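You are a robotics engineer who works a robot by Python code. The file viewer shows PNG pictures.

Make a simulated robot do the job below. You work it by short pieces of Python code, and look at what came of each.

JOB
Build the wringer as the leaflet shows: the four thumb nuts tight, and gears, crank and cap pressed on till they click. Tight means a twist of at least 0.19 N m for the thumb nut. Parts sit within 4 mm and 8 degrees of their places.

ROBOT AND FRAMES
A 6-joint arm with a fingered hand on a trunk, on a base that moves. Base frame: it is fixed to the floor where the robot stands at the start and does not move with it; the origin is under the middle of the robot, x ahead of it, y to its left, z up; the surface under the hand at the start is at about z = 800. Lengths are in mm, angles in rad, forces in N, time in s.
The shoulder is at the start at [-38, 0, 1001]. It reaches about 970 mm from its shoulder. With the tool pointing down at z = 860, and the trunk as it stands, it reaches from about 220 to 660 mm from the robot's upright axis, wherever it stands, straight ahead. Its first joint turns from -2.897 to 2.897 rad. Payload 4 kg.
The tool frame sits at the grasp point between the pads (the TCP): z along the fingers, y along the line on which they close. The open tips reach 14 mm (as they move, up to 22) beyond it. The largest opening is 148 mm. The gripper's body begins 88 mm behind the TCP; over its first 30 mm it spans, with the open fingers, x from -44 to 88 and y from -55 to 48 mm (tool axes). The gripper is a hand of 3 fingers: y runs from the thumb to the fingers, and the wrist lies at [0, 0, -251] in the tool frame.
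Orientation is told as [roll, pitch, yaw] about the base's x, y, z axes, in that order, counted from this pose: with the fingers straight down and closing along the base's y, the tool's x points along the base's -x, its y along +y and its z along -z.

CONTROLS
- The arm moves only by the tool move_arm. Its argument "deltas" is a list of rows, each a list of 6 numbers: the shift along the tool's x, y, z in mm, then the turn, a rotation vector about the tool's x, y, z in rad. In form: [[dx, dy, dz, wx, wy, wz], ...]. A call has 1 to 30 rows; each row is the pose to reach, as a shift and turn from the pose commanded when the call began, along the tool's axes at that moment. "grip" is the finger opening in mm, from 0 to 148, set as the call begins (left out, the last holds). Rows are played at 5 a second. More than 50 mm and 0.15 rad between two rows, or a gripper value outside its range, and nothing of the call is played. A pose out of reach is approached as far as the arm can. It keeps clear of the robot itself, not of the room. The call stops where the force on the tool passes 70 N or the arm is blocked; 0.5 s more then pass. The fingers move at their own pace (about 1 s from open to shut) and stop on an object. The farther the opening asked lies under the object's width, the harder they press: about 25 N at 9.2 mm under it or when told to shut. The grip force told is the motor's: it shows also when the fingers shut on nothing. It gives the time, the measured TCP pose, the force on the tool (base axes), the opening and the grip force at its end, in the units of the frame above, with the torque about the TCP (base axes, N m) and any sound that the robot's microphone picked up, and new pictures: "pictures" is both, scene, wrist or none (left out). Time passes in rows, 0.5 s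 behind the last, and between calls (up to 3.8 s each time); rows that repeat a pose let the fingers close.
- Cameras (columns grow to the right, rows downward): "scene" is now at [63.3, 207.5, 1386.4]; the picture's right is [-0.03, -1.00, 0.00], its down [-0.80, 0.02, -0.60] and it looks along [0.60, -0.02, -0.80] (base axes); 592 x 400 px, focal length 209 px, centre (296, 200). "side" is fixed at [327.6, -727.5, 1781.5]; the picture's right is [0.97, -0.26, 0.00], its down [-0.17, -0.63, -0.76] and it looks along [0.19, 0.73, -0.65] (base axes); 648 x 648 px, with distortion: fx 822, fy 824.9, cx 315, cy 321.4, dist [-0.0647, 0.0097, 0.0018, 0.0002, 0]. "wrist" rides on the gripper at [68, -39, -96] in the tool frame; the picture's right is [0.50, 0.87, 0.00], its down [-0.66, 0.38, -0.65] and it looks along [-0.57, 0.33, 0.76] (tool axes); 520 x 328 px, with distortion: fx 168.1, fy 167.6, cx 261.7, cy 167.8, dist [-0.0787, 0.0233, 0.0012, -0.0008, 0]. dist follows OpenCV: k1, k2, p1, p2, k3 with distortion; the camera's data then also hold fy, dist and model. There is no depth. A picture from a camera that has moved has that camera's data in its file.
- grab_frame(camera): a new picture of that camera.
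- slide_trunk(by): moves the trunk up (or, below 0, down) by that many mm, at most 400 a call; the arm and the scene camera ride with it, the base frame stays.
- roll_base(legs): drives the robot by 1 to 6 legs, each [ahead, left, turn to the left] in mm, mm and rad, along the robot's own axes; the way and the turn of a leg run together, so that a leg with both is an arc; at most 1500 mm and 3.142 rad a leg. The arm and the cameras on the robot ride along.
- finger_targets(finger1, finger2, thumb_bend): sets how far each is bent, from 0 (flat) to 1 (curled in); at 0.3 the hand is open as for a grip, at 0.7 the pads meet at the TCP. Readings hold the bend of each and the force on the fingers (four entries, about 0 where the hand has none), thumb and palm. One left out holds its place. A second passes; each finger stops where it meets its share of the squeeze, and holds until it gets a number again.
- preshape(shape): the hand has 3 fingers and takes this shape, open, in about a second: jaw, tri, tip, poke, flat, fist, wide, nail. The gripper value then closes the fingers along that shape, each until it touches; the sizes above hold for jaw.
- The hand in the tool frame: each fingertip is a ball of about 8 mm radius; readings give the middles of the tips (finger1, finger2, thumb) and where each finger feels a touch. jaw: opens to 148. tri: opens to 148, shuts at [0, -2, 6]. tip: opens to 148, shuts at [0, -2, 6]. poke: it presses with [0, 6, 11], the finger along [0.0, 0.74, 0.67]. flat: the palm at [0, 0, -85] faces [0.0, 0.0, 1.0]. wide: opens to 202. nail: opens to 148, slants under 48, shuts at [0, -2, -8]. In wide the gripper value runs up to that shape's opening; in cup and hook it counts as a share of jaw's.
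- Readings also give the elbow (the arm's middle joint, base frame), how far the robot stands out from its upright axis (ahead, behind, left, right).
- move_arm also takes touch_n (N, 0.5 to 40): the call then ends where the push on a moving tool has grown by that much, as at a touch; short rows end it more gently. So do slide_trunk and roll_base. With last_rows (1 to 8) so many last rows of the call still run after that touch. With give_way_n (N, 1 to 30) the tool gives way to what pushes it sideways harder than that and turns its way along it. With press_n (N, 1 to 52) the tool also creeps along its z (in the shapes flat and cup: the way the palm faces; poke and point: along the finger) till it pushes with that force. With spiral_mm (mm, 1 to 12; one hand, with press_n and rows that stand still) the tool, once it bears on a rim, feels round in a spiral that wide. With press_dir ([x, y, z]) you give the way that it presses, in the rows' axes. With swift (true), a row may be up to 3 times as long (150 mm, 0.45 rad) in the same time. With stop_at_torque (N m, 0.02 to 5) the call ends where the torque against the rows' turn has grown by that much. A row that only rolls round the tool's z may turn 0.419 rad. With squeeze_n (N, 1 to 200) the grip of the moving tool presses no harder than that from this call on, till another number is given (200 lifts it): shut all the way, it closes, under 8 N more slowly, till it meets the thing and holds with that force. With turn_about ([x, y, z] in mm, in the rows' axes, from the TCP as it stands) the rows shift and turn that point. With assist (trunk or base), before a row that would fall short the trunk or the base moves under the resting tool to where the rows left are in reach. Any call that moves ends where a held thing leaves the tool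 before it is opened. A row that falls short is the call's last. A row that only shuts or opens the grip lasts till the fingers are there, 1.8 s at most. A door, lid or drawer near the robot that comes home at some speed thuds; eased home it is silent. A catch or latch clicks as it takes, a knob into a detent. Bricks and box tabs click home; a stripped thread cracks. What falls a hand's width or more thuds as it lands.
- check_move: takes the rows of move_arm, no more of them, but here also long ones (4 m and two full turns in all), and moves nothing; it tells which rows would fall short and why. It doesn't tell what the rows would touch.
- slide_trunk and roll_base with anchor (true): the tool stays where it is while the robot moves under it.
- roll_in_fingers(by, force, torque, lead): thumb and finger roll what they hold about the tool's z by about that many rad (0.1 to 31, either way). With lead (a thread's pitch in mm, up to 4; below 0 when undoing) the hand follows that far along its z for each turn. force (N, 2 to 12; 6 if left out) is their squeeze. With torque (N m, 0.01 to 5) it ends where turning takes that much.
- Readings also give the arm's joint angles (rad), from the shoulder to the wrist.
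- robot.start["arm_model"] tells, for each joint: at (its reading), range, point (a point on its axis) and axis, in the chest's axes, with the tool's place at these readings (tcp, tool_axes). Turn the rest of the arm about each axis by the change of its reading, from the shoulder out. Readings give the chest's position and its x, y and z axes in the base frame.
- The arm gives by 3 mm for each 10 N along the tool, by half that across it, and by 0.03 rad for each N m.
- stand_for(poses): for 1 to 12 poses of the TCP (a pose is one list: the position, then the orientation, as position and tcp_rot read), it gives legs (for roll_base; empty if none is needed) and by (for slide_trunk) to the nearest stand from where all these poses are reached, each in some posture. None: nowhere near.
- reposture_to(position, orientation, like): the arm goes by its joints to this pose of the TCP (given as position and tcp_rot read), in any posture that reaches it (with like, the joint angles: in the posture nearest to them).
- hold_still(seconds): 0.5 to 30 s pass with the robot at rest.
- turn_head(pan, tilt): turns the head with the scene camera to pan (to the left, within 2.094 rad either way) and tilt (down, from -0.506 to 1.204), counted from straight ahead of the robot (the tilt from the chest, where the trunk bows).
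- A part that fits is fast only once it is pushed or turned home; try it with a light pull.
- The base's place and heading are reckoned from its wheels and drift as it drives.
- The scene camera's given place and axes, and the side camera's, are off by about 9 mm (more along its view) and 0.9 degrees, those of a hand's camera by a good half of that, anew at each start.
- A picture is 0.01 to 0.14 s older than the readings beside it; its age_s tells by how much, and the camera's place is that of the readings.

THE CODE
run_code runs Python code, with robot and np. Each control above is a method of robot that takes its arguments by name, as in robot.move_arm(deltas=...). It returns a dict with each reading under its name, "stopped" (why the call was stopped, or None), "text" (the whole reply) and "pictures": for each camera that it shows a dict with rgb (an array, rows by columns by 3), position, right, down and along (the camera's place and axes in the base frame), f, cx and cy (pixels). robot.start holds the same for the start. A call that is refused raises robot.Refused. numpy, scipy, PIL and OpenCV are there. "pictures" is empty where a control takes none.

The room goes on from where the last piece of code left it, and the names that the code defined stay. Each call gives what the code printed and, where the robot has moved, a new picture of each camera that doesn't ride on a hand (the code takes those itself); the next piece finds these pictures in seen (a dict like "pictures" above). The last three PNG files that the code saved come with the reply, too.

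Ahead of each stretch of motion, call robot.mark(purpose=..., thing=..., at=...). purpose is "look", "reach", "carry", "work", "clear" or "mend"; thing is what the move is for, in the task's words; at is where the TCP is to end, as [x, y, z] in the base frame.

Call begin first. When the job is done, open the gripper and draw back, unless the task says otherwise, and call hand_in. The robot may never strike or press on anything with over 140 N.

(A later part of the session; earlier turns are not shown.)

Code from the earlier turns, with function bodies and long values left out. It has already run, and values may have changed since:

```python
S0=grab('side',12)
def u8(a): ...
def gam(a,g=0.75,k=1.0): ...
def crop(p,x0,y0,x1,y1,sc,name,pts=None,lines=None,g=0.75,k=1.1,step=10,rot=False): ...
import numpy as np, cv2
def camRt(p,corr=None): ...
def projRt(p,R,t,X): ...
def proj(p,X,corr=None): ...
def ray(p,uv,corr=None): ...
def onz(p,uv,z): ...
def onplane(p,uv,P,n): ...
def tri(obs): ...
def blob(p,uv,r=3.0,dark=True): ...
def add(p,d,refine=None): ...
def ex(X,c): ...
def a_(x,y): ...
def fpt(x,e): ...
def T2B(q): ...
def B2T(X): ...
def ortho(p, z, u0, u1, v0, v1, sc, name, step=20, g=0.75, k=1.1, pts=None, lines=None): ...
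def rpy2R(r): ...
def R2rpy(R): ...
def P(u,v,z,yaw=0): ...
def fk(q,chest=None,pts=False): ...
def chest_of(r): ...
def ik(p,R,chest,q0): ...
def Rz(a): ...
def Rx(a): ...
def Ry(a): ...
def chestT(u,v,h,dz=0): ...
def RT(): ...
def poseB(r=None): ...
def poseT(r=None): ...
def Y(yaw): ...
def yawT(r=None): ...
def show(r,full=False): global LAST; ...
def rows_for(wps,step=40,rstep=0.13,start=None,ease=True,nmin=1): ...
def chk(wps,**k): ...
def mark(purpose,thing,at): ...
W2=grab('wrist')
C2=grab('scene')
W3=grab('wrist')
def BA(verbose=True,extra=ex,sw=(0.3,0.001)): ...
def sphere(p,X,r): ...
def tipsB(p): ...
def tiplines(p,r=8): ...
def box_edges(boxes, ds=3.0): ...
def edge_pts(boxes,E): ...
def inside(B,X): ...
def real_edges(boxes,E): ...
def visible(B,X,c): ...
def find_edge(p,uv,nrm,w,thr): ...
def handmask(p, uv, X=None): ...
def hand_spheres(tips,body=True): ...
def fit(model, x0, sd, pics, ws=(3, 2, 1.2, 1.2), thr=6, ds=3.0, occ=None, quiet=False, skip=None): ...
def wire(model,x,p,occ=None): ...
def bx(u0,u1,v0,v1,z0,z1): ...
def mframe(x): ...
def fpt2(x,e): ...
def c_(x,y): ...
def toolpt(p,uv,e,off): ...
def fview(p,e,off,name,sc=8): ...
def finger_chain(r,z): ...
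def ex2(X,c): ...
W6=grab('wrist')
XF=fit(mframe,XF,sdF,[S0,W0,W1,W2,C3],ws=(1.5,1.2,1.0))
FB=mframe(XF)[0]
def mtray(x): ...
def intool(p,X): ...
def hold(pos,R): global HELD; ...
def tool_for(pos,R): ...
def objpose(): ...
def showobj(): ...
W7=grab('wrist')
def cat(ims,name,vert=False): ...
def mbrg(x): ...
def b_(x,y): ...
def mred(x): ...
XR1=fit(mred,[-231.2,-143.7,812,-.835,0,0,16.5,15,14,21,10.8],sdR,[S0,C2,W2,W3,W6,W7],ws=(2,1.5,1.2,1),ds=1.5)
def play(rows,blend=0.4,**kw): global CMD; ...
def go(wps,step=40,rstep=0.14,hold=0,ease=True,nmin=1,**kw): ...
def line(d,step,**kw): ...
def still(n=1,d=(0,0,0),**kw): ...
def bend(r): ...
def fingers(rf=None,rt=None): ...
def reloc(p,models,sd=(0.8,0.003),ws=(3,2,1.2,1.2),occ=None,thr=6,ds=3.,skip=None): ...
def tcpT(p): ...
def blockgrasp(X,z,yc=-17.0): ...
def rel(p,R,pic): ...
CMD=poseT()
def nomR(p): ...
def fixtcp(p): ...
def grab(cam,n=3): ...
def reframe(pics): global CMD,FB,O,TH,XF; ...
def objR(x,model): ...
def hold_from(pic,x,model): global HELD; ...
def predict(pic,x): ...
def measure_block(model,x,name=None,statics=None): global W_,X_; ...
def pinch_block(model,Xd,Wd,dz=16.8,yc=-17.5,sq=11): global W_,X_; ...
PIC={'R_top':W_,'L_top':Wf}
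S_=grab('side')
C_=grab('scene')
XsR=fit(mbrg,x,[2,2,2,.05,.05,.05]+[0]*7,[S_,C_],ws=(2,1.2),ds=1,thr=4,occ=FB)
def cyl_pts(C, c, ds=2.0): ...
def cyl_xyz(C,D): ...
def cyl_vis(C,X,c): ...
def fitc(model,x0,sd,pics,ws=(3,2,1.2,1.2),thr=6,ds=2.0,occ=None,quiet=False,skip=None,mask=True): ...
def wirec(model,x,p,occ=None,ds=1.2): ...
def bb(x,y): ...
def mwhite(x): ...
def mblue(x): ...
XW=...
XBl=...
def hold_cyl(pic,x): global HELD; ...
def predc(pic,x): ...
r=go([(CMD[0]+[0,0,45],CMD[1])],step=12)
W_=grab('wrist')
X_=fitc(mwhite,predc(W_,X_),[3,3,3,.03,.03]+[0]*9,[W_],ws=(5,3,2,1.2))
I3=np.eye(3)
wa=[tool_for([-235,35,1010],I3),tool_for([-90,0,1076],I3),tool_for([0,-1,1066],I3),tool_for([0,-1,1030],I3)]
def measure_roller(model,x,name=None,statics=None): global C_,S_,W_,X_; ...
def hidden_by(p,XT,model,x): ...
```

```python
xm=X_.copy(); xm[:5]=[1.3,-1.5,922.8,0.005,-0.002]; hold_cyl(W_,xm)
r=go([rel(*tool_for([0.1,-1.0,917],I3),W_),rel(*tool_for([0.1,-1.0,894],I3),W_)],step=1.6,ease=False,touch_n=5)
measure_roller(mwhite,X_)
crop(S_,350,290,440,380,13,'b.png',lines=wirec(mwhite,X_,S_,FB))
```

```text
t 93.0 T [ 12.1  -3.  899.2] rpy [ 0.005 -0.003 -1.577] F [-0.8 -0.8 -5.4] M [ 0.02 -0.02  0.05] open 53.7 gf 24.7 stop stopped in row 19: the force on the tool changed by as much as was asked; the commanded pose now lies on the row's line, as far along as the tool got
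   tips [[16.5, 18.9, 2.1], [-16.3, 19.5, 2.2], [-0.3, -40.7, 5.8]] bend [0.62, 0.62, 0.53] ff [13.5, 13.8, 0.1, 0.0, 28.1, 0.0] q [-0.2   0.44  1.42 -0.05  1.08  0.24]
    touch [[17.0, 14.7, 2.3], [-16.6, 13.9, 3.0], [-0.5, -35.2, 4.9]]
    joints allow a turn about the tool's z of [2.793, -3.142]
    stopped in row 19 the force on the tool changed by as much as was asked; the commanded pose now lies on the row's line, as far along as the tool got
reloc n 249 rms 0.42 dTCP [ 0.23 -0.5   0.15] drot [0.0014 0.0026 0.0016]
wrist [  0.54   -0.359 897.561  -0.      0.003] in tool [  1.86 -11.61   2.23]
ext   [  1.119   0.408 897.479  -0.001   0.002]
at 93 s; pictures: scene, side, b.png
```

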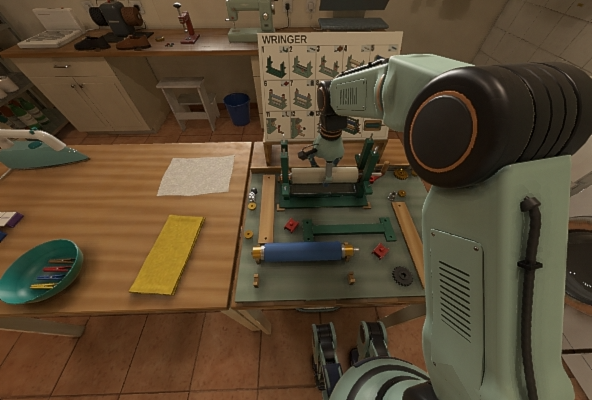

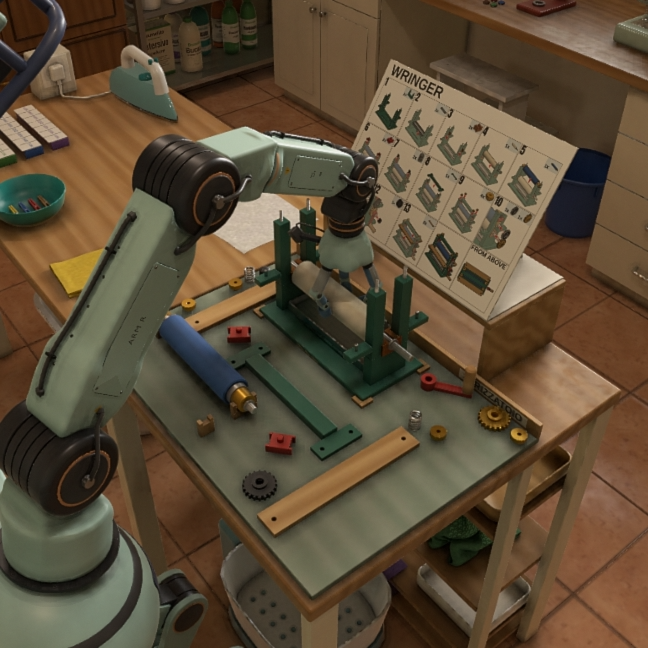

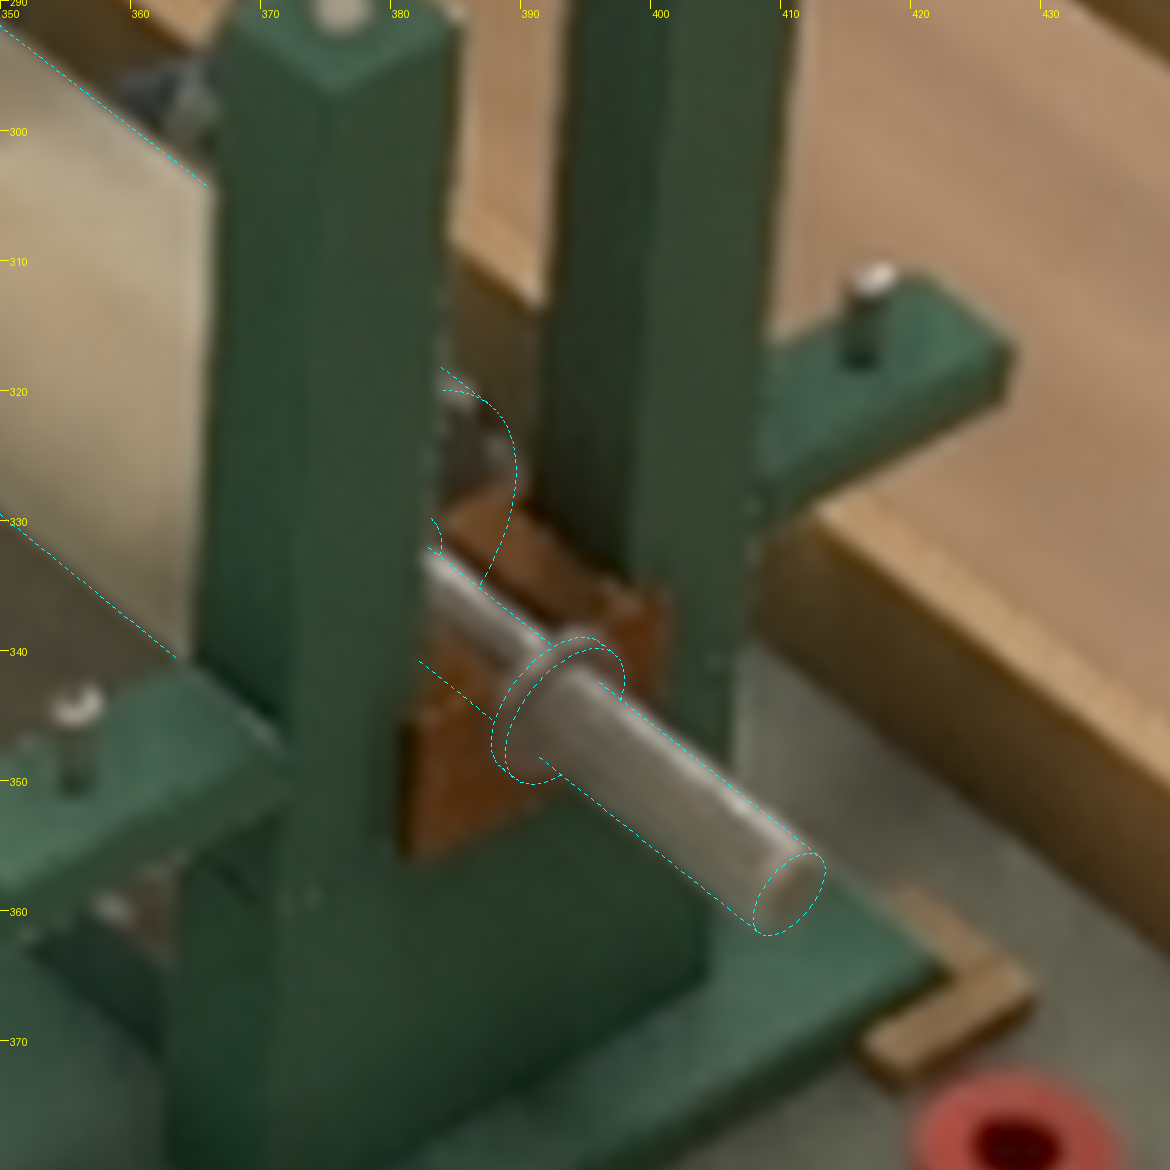

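```python
mark('clear','white roller',[10,0,960])
r=still(2,d=(0,0,-0.8),grip=88)
p=CMD[0]; pg=np.array([XBl[0]+10,79,842.5]); Rg=Y(-np.pi/2)
mark('reach','blue roller',pg)
wa=[(p+[0,0,55],Rg),([-90,10,975],Rg),([-200,65,935],Rg),(pg+[0,0,52],Rg)]
chk(wa); go(wa,squeeze_n=20)
W_=grab('wrist'); S_=grab('side'); C_=grab('scene')
x=XW.copy(); x[:5]=[0,0,897.5,0,0]
XWs=fitc(mwhite,x,[3,3,3,.03,.03]+[0]*9,[S_,C_],ws=(2,1.2),occ=FB)
X_=fitc(mblue,XBl,[3,3,1,.02,.01]+[0]*11,[W_],ws=(5,3,2,1.2)); print(intool(W_,X_[:3]))
crop(W_,0,0,520,328,3,'a.png',lines=wirec(mblue,X_,W_),step=20)
```

```text
t 94.3 T [ 10.6  -3.2 898.5] rpy [ 0.005 -0.003 -1.579] F [ 0.1 -1.2  0. ] M [ 0.01 -0.    0.02] open 88.6 gf 0.1 stop None
   tips [[44.8, 25.9, 6.1], [-45.5, 25.7, 6.2], [0.1, -52.2, 6.3]] bend [0.46, 0.46, 0.46] ff [0.0, 0.0, 0.0, 0.0, 0.1, 0.0] q [-0.2   0.45  1.42 -0.05  1.08  0.24]
    joints allow a turn about the tool's z of [2.793, -3.142]
11 every row is in reach
fingertips at the last pose, as now bent (base frame): [[419.0, 378.0, 890.0], [454.0, 295.0, 889.0], [364.0, 306.0, 890.0]]
t 97.0 T [-224.7   78.   894.6] rpy [-0.004  0.004 -1.571] F [-0.3 -0.2  0.1] M [ 0.    0.   -0.02] open 87.8 gf 0.1 stop None
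   tips [[44.8, 25.9, 6.1], [-45.5, 25.7, 6.2], [0.1, -52.2, 6.3]] bend [0.46, 0.46, 0.46] ff [0.0, 0.0, 0.0, 0.1, 0.1, 0.1] q [-0.56  0.03  2.15 -0.14  0.8   0.66]
    joints allow a turn about the tool's z of [2.269, -3.665]
fit [ -0.012  -0.954 899.05   -0.003  -0.001   0.     25.129 104.575 108.28    9.101 140.906 139.527 142.158 183.561] 
  sd [0.335 0.388 0.417 0.001 0.002 0.    0.    0.    0.    0.    0.    0.    0.    0.   ] n [381, 105] rms 0.2
fit [-234.924   79.503  841.081    0.003    0.006    0.      24.946  104.562  113.953   19.051  136.88    15.747  141.357  139.664  142.47   156.213] 
  sd [0.046 0.074 0.13  0.001 0.002 0.    0.    0.    0.    0.    0.    0.    0.    0.    0.    0.   ] n [320] rms 0.22
[ 0.82233218 -9.66152888 54.75431636]
at 97 s; pictures: scene, side, a.png
```

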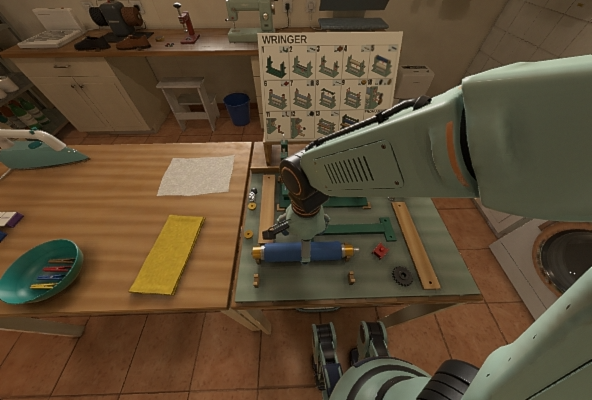

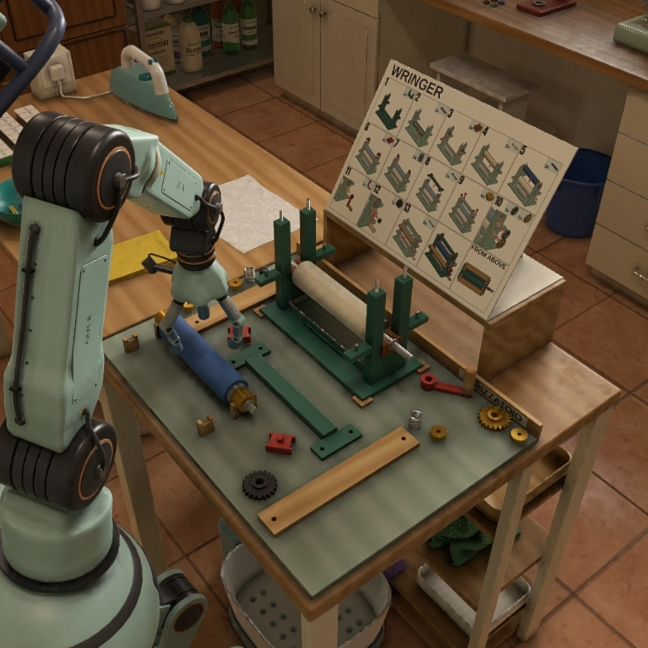

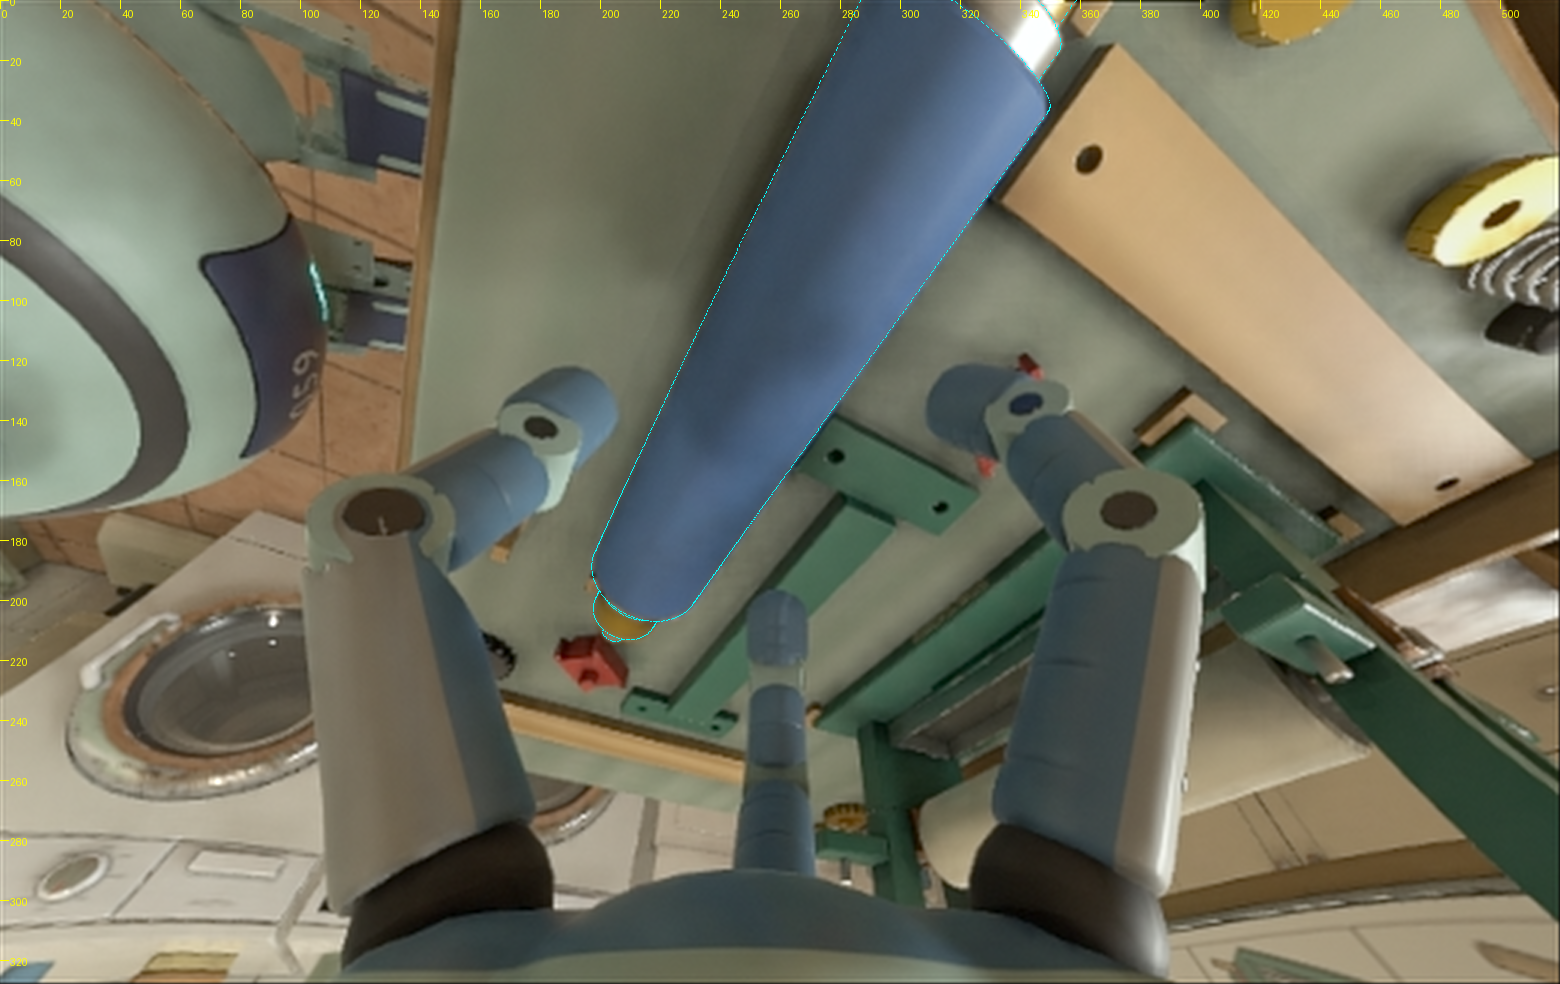

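```python
PIC['blue_hover']=W_
r=go([rel(X_[:3]+[10,-1,1.5],Y(-np.pi/2),W_)],step=5,ease=False,touch_n=3)
assert not r['stopped']
r=still(3,grip=45,squeeze_n=22)
W_=grab('wrist')
X_=fitc(mblue,X_,[3,3,2,.02,.02]+[0]*11,[W_],ws=(5,3,2,1.2)); print(intool(W_,X_[:3]))
assert r['grip_force']>15 and abs(intool(W_,X_[:3])[2])<5
hold_cyl(W_,X_)
mark('carry','blue roller',[10,0,950])
p=CMD[0]
wa=[(p+[0,0,50],CMD[1]),tool_for([-185,40,1010],I3),tool_for([-80,0,1084],I3),tool_for([0,0,1075],I3),tool_for([0,0,1038],I3)]
chk(wa,step=35); go(wa,step=35)
measure_roller(mblue,X_,'a.png')
crop(S_,260,160,440,330,7,'b.png',lines=wirec(mblue,X_,S_,FB))
```

```text
t 99.6 T [-224.4   78.2  841.9] rpy [ 0.003  0.003 -1.567] F [-0.3  0.2 -0.3] M [0.03 0.05 0.03] open 87.8 gf 0.1 stop None
   tips [[44.8, 25.9, 6.1], [-45.5, 25.7, 6.2], [0.1, -52.2, 6.3]] bend [0.46, 0.46, 0.46] ff [0.1, 0.0, 0.0, 0.0, 0.0, 0.1] q [-0.55  0.13  2.21 -0.17  0.64  0.69]
    joints allow a turn about the tool's z of [2.269, -3.665]
t 101.0 T [-224.5   79.   841. ] rpy [ 0.005 -0.005 -1.567] F [ 1.9  0.1 -1.2] M [ 0.   -0.02 -0.01] open 55.9 gf 22.2 stop None
   tips [[21.9, 20.4, 2.9], [-21.7, 19.9, 4.2], [0.4, -39.4, 6.5]] bend [0.59, 0.59, 0.53] ff [12.4, 12.6, 0.0, 0.0, 23.3, 0.1] q [-0.56  0.13  2.2  -0.18  0.64  0.7 ]
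    mean force [1.18, 0.49, 0.02]
    touch [[21.3, 14.8, 3.9], [-22.4, 15.5, 2.9], [0.1, -34.5, 5.3]]
    joints allow a turn about the tool's z of [2.269, -3.665]
fit [-234.393   80.246  840.203    0.005    0.005    0.      24.946  104.562  113.953   19.051  136.88    15.747  141.357  139.664  142.47   156.213] 
  sd [0.042 0.062 0.072 0.001 0.001 0.    0.    0.    0.    0.    0.    0.    0.    0.    0.    0.   ] n [234] rms 0.24
[ -0.82189363 -10.783709     0.79473689]
14 every row is in reach
fingertips at the last pose, as now bent (base frame): [[670.0, 371.0, 1035.0], [686.0, 331.0, 1036.0], [624.0, 329.0, 1033.0]]
t 104.4 T [  10.7    2.1 1039.3] rpy [ 0.006 -0.011 -1.577] F [ 0.1 -0.8 -6.8] M [-0.01 -0.05  0.04] open 53.5 gf 22.2 stop None
   tips [[19.8, 19.2, 2.0], [-20.2, 18.8, 3.2], [0.4, -39.4, 6.5]] bend [0.61, 0.61, 0.53] ff [12.0, 12.0, 0.0, 0.0, 24.4, 0.0] q [-0.22  0.36  1.15 -0.06  1.43  0.24]
    touch [[18.9, 13.9, 1.4], [-20.4, 14.6, 1.3], [0.0, -35.1, 4.9]]
    joints allow a turn about the tool's z of [2.618, -3.142]
reloc n 243 rms 0.39 dTCP [-0.75 -0.17 -0.31] drot [0.0006 0.0054 0.0008]
wrist [  -1.762    2.504 1038.948   -0.011   -0.007] in tool [  0.21 -11.22   0.77]
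ext   [  -0.351    1.671 1039.061   -0.012   -0.007]
at 104 s; pictures: scene, side, a.png, b.png
```

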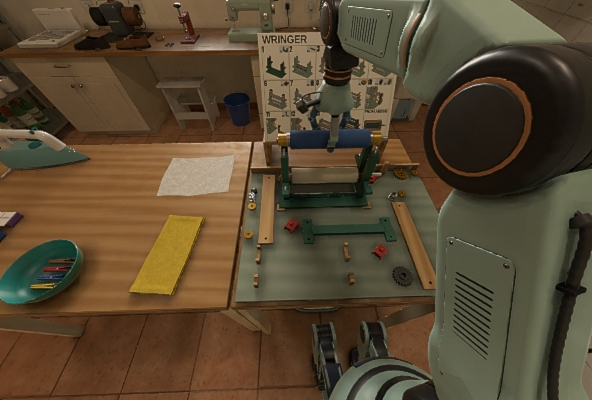

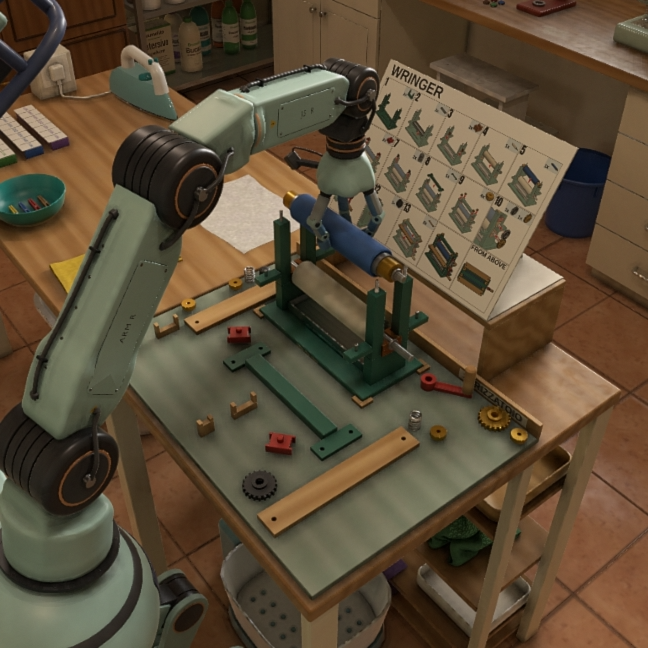

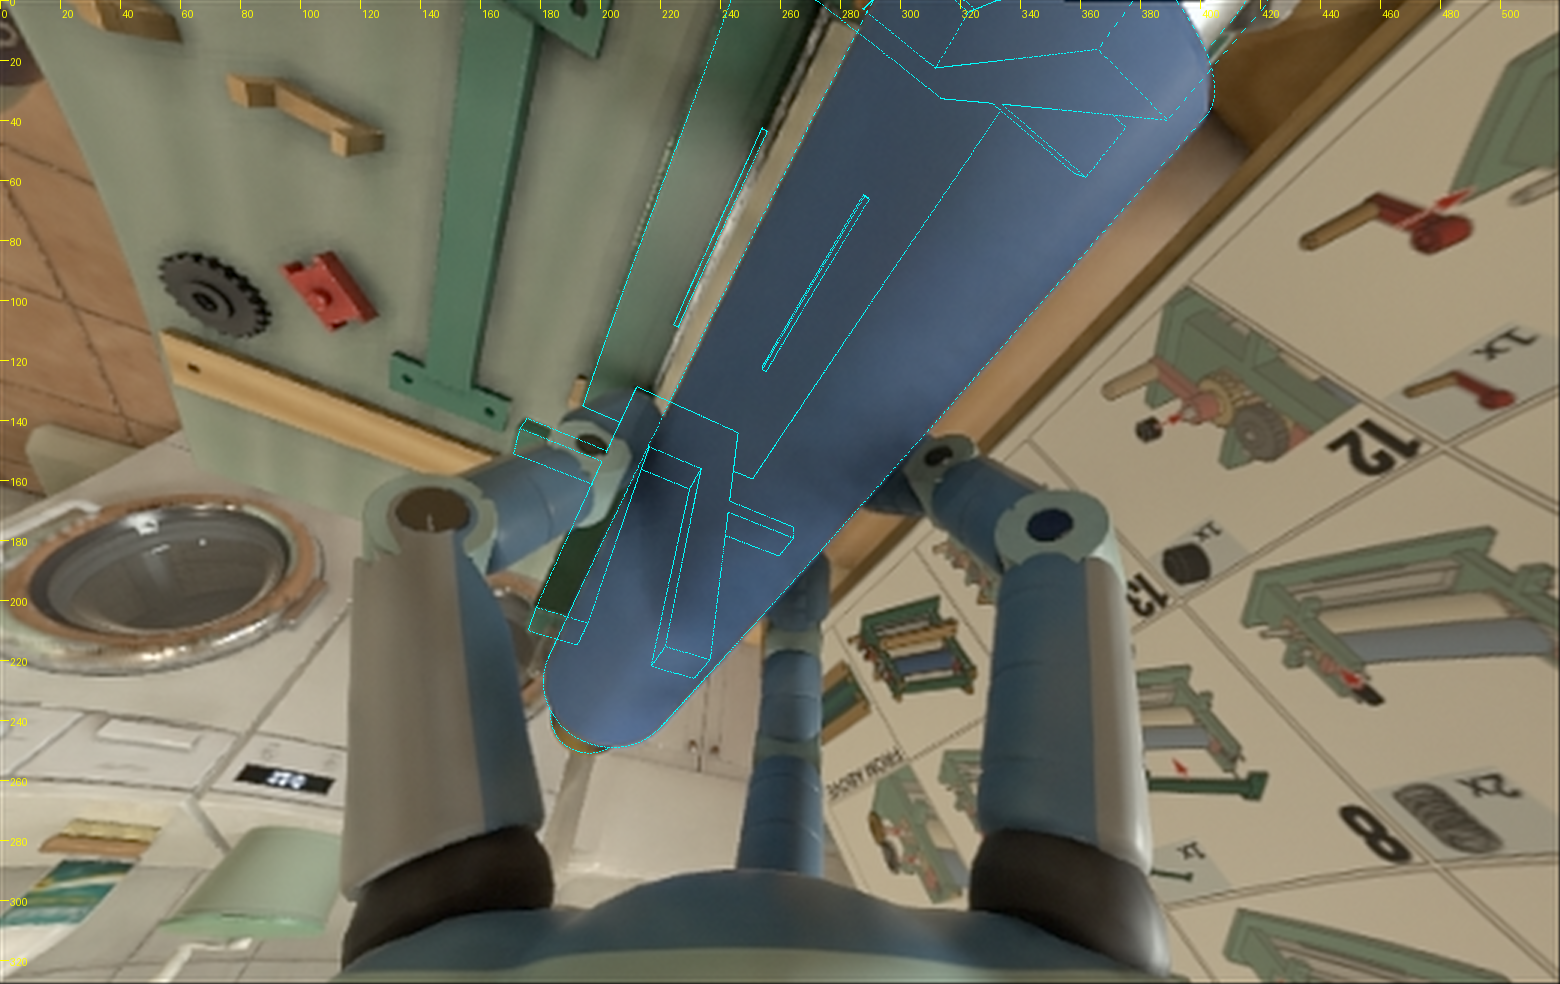

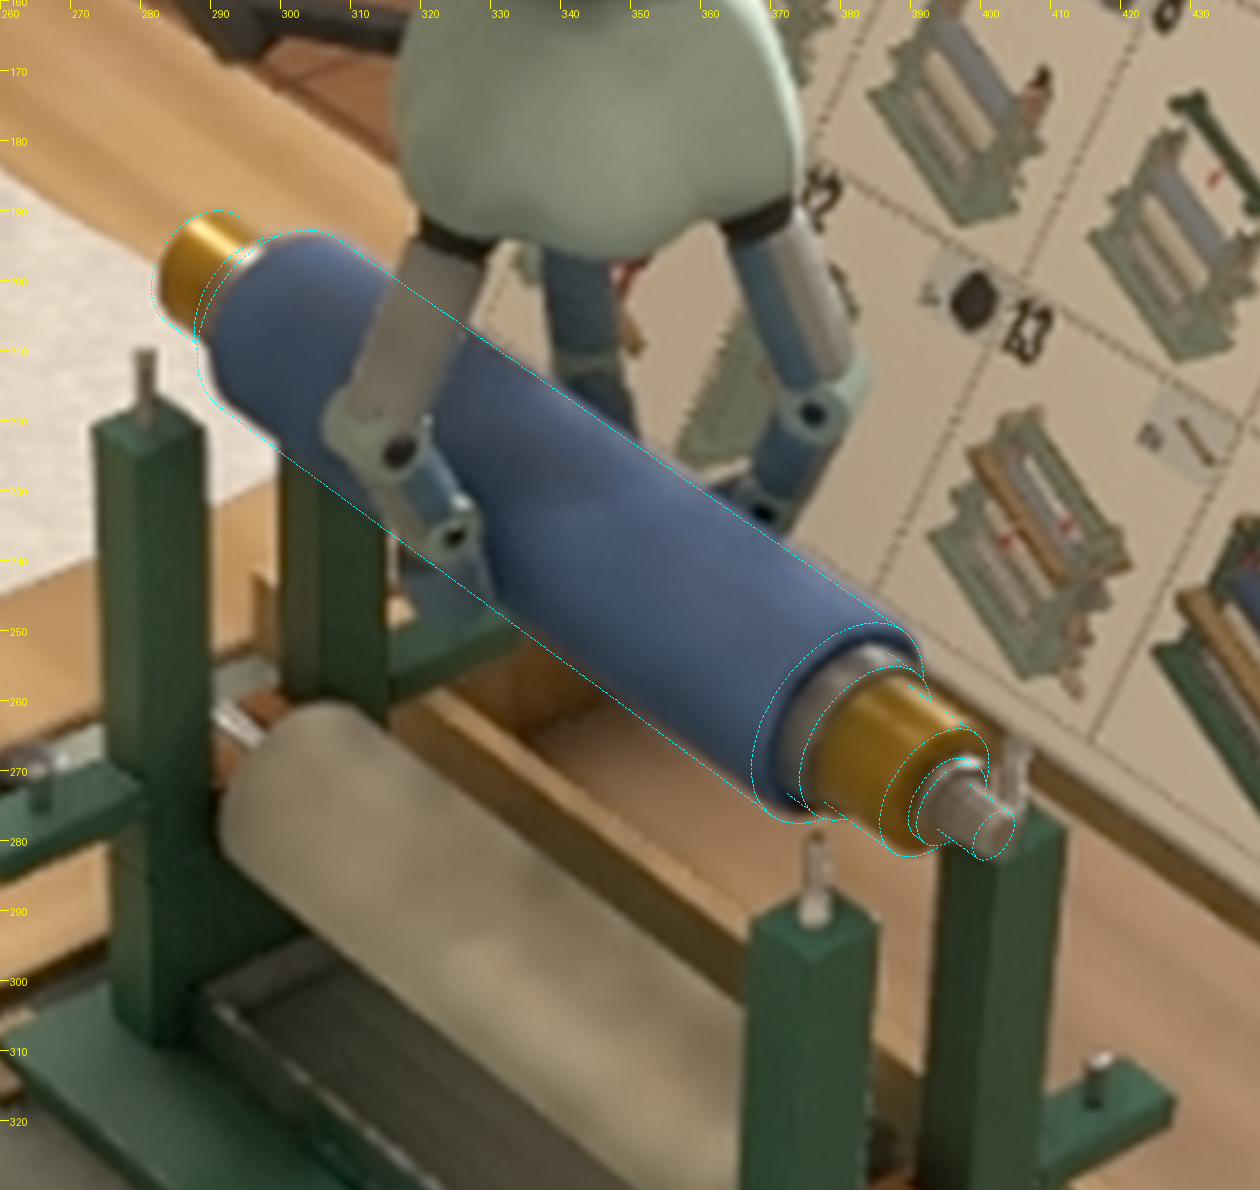

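```python
xm=X_.copy(); xm[:5]=[-1.0,2.1,1039,-0.0115,-0.007]; hold_cyl(W_,xm)
go([rel(*tool_for([0,0,1024],I3),W_)],step=5)
measure_roller(mblue,X_)
crop(C_,270,120,390,175,13,'a.png',lines=wirec(mblue,X_,C_,FB))
```

```text
t 105.8 T [  12.    -1.1 1022.8] rpy [-0.002 -0.001 -1.568] F [ 0.   0.1 -7.6] M [ 0.02 -0.09 -0.01] open 53.5 gf 22.2 stop None
   tips [[19.8, 19.2, 2.0], [-20.2, 18.8, 3.2], [0.4, -39.4, 6.5]] bend [0.61, 0.61, 0.53] ff [12.1, 11.9, 0.1, 0.0, 24.4, 0.0] q [-0.21  0.37  1.18 -0.04  1.4   0.22]
    touch [[19.4, 13.7, 1.8], [-19.7, 13.5, 2.1], [0.0, -35.3, 5.5]]
    joints allow a turn about the tool's z of [2.793, -3.142]
reloc n 206 rms 0.42 dTCP [-0.04 -0.23 -0.04] drot [ 0.0034  0.0088 -0.0022]
wrist [   0.386   -1.44  1023.874   -0.004    0.003] in tool [  0.22 -11.29   0.74]
ext   [   1.194   -0.684 1024.87    -0.002    0.001]
at 106 s; pictures: scene, side, a.png
```

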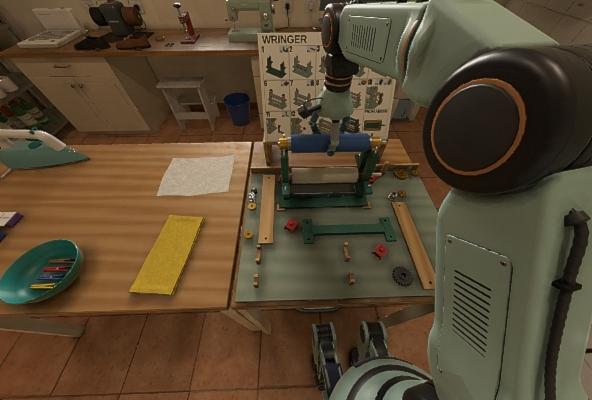

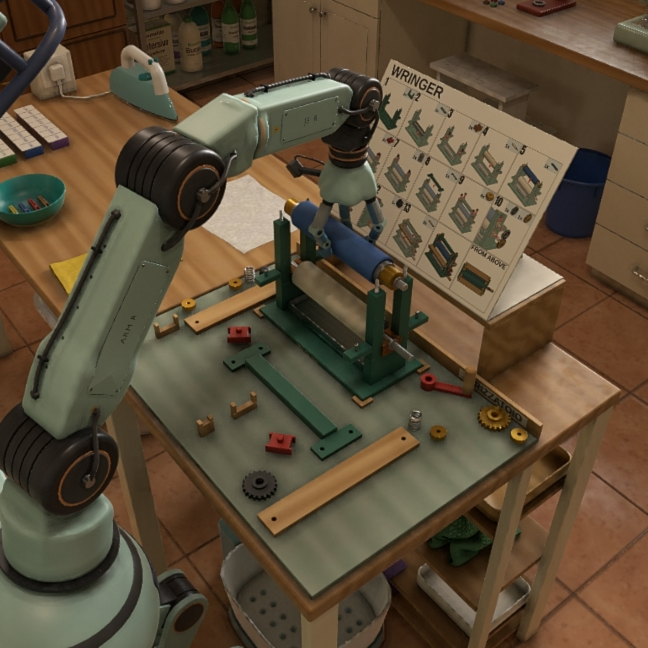

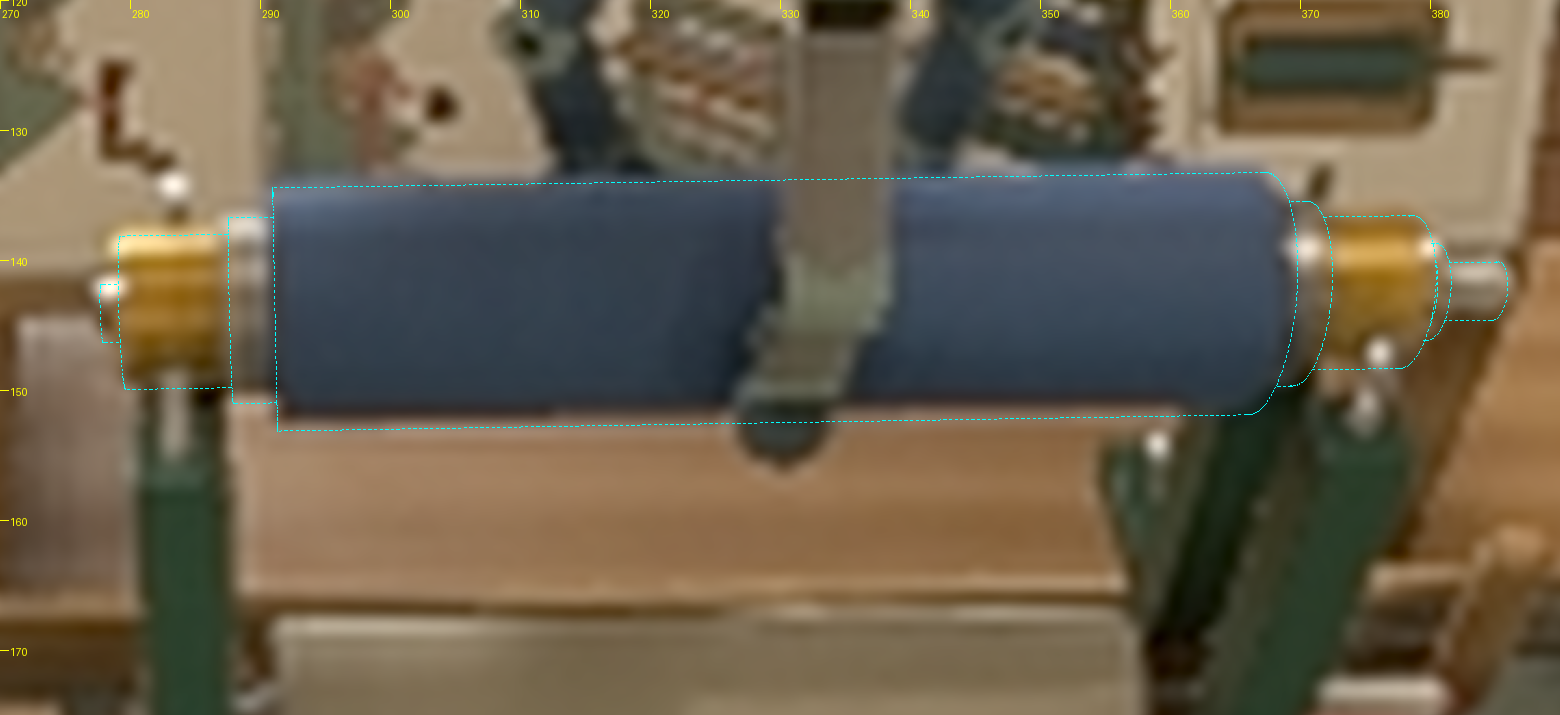

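```python
xm=X_.copy(); xm[:5]=[0.8,-1.0,1024.3,-0.003,0.002]; hold_cyl(W_,xm)
r=go([rel(*tool_for([0.2,-0.3,1021.5],I3),W_),rel(*tool_for([0.2,-0.3,1006],I3),W_)],step=1.6,ease=False,touch_n=4)
if not r['stopped']:
    r=line([0,0,-50],5,touch_n=5)
    if not r['stopped']: r=line([0,0,-13],1.6,touch_n=6)
measure_roller(mblue,X_)
crop(S_,260,200,440,380,7,'b.png',lines=wirec(mblue,X_,S_,FB))
```

```text
t 108.6 T [  12.7    1.  1005.5] rpy [ 0.001 -0.001 -1.56 ] F [-0.4 -0.8 -6.6] M [ 0.02 -0.08 -0.01] open 53.6 gf 21.9 stop None
   tips [[18.3, 18.6, 3.3], [-18.8, 19.1, 3.3], [0.4, -39.4, 6.5]] bend [0.61, 0.61, 0.53] ff [11.8, 11.6, 0.0, 0.0, 24.8, 0.0] q [-0.22  0.37  1.23 -0.04  1.35  0.22]
    touch [[17.9, 13.4, 2.5], [-18.8, 13.4, 2.2], [-0.2, -34.3, 4.5]]
    joints allow a turn about the tool's z of [2.793, -3.142]
t 111.3 T [ 12.2  -1.  956.1] rpy [ 0.002 -0.001 -1.56 ] F [-0.2 -0.1 -7.4] M [ 0.   -0.07  0.02] open 53.7 gf 22.0 stop None
   tips [[18.3, 18.6, 3.3], [-18.2, 17.6, 3.0], [0.4, -39.4, 6.5]] bend [0.62, 0.62, 0.53] ff [12.6, 12.0, 0.0, 0.1, 24.8, 0.0] q [-0.21  0.4   1.33 -0.04  1.22  0.22]
    touch [[18.1, 13.8, 2.2], [-17.9, 13.1, 1.9], [0.2, -35.1, 3.5]]
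    joints allow a turn about the tool's z of [2.793, -3.142]
t 113.6 T [ 12.5   0.  947.8] rpy [ 0.001 -0.001 -1.56 ] F [-0.2 -0.3 -5.7] M [-0.02 -0.09 -0.01] open 53.6 gf 21.5 stop stopped in row 9: the force on the tool changed by as much as was asked; the commanded pose now lies on the row's line, as far along as the tool got
   tips [[17.8, 18.9, 2.2], [-17.7, 18.3, 2.1], [0.4, -39.4, 6.5]] bend [0.62, 0.62, 0.53] ff [12.9, 12.2, 0.0, 0.0, 25.1, 0.0] q [-0.21  0.41  1.34 -0.04  1.2   0.22]
    touch [[18.4, 14.4, 1.6], [-18.8, 13.1, 2.5], [-0.7, -35.3, 3.7]]
    joints allow a turn about the tool's z of [2.793, -3.142]
    stopped in row 9 the force on the tool changed by as much as was asked; the commanded pose now lies on the row's line, as far along as the tool got
reloc n 285 rms 0.49 dTCP [ 0.41 -0.95  0.2 ] drot [-0.0012  0.0106 -0.0006]
wrist [ -0.103  -1.384 950.198   0.005   0.023] in tool [ -1.28 -12.06  -2.03]
ext   [  1.424   1.023 947.129   0.002   0.002]
at 114 s; pictures: scene, side, b.png
```

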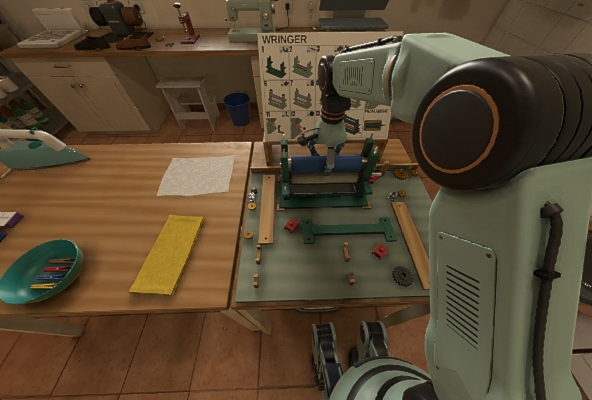

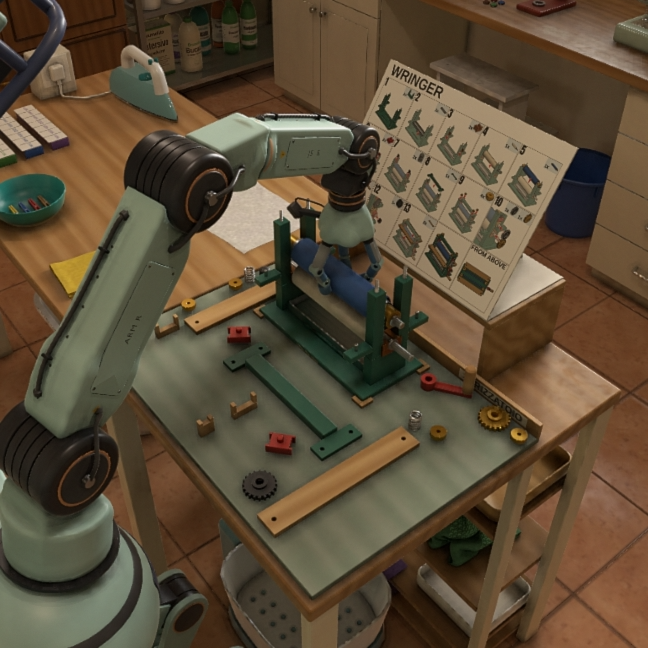

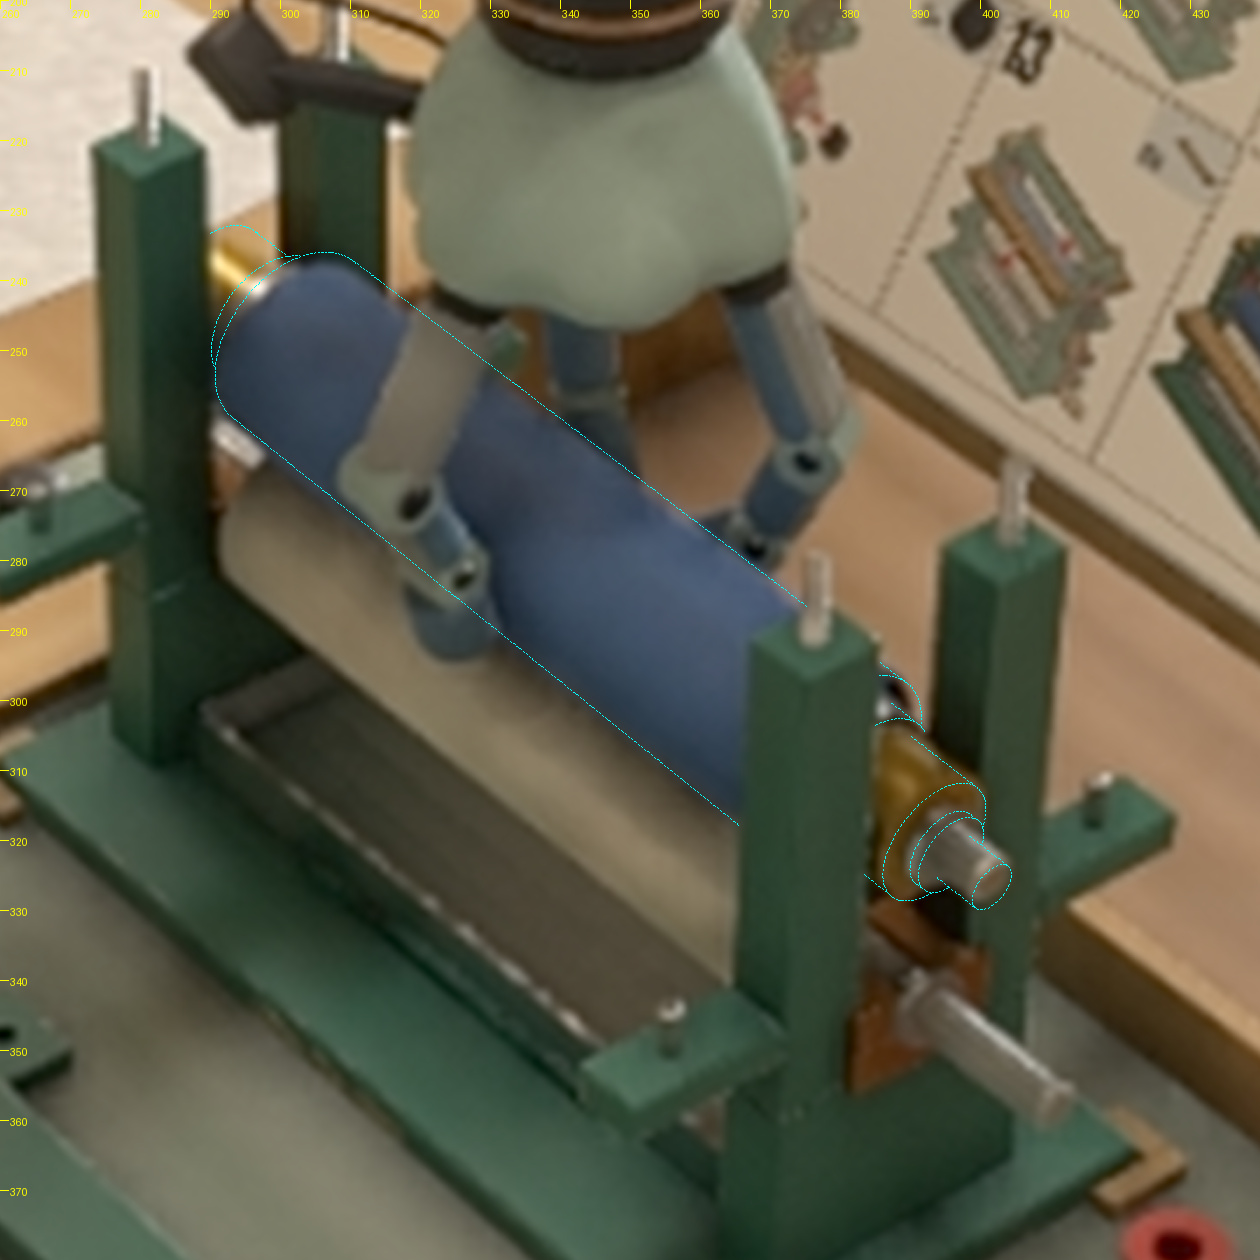

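```python
mark('clear','blue roller',[10,0,1010])
r=still(2,d=(0,0,-0.8),grip=84)
XWs[:5]=[0.3,-0.5,897.4,0,0]; XBs=XBl.copy(); XBs[:5]=[0.6,0,947.3,0,0]
CYL=[(mwhite,XWs),(mblue,XBs)]
def hid_static(p): return lambda X:np.any([hidden_by(p,X,m,x) for m,x in CYL],0)
XR1=fit(mred,XR1,[2,2,0,.05,0,0,0.5,0.5,1,.5,.3],[S0,C2,W2,W3,W6,W7,S_],ws=(2,1.5,1.2,1),ds=1.5)
def blockgrasp(X,z,yc=-17.0,ylo=-3.24):
    yaw=(X[3]-ylo)%np.pi+ylo; R=Y(yaw); return np.array([X[0],X[1],z])-R@[0,yc,0],R
pg,Rg=blockgrasp(XR1,829,yc=-17.5); print(pg)
p=CMD[0]
mark('reach','red block',pg)
wa=[(p+[0,0,55],CMD[1]),([-100,-15,1015],Y(-1.4)),([-200,-100,940],Y(-1.0)),(pg+[0,0,42],Rg)]
chk(wa); go(wa,grip=56,squeeze_n=11)
fingers(17,46)
W_=grab('wrist'); S_=grab('side'); C_=grab('scene')
fitc(mblue,XBs,[3,3,3,.03,.03]+[0]*11,[S_,C_],ws=(2,1.2),occ=FB)
Xd=fit(mred,XR1,[3,3,1,.1]+[0]*7,[W_],ws=(6,4,2,1.2),ds=1,thr=4); print(intool(W_,Xd[:3]))
crop(W_,130,80,380,250,6,'a.png',lines=wire(mred,Xd,W_)+tiplines(W_))
```

```text
t 115.0 T [ 11.3   0.3 946.6] rpy [-0.001 -0.001 -1.56 ] F [-0.5 -0.2 -1. ] M [-0.   -0.01 -0.01] open 83.8 gf 0.0 stop None
   tips [[42.5, 25.2, 6.0], [-43.1, 25.1, 5.3], [0.1, -49.6, 5.8]] bend [0.48, 0.47, 0.47] ff [0.0, 0.0, 0.0, 0.0, 0.1, 0.1] q [-0.21  0.41  1.34 -0.04  1.2   0.22]
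    joints allow a turn about the tool's z of [2.793, -3.142]
fit [-231.863 -144.445  812.      -0.859    0.       0.      15.942   14.156   15.827   20.786   11.008] 
  sd [0.05  0.051 0.    0.003 0.    0.    0.075 0.055 0.075 0.069 0.102] n [207, 216, 215, 206, 212, 209, 206] rms 0.28
[-218.61582848 -133.0098509   829.        ]
12 every row is in reach
fingertips at the last pose, as now bent (base frame): [[472.0, 173.0, 864.0], [549.0, 135.0, 865.0], [477.0, 87.0, 865.0]]
t 117.9 T [-220.1 -133.   869.6] rpy [-0.002 -0.002 -0.857] F [ 0.6 -0.4 -0.2] M [ 0.03 -0.   -0.03] open 56.1 gf 0.1 stop None
   tips [[31.4, 17.9, 5.9], [-30.7, 17.4, 5.2], [0.0, -36.9, 6.4]] bend [0.55, 0.55, 0.55] ff [0.1, 0.0, 0.1, 0.1, 0.0, 0.0] q [ 0.07 -0.06  2.33  0.02  0.68 -0.79]
    joints allow a turn about the tool's z of [3.665, -2.094]
t 119.1 T [-220.1 -133.   869.9] rpy [-0.002 -0.004 -0.857] F [-0.5  0.8  0.8] M [ 0.02 -0.01 -0.02] open 46.0 gf 0.0 stop None
   tips [[19.7, 11.2, 7.6], [-17.2, 11.2, 6.3], [-0.3, -47.9, 6.4]] bend [0.62, 0.63, 0.49] ff [0.0, 0.0, 0.1, 0.0, 0.0, 0.1] q [ 0.07 -0.06  2.33  0.02  0.68 -0.78]
    mean force [-0.08, -0.04, -0.2]
fit [  0.511   0.837 946.898  -0.003  -0.004   0.     24.946 104.562 113.953  19.051 136.88   15.747 141.357 139.664 142.47  156.213] 
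  sd [0.232 0.202 0.243 0.002 0.001 0.    0.    0.    0.    0.    0.    0.    0.    0.    0.    0.   ] n [372, 410] rms 0.24
fit [-233.084 -143.849  812.225   -0.86     0.       0.      15.942   14.156   15.827   20.786   11.008] 
  sd [0.203 0.148 0.428 0.004 0.    0.    0.    0.    0.    0.    0.   ] n [310] rms 0.23
[ -1.07942245 -17.02846072  57.9598031 ]
at 119 s; pictures: scene, side, a.png
```

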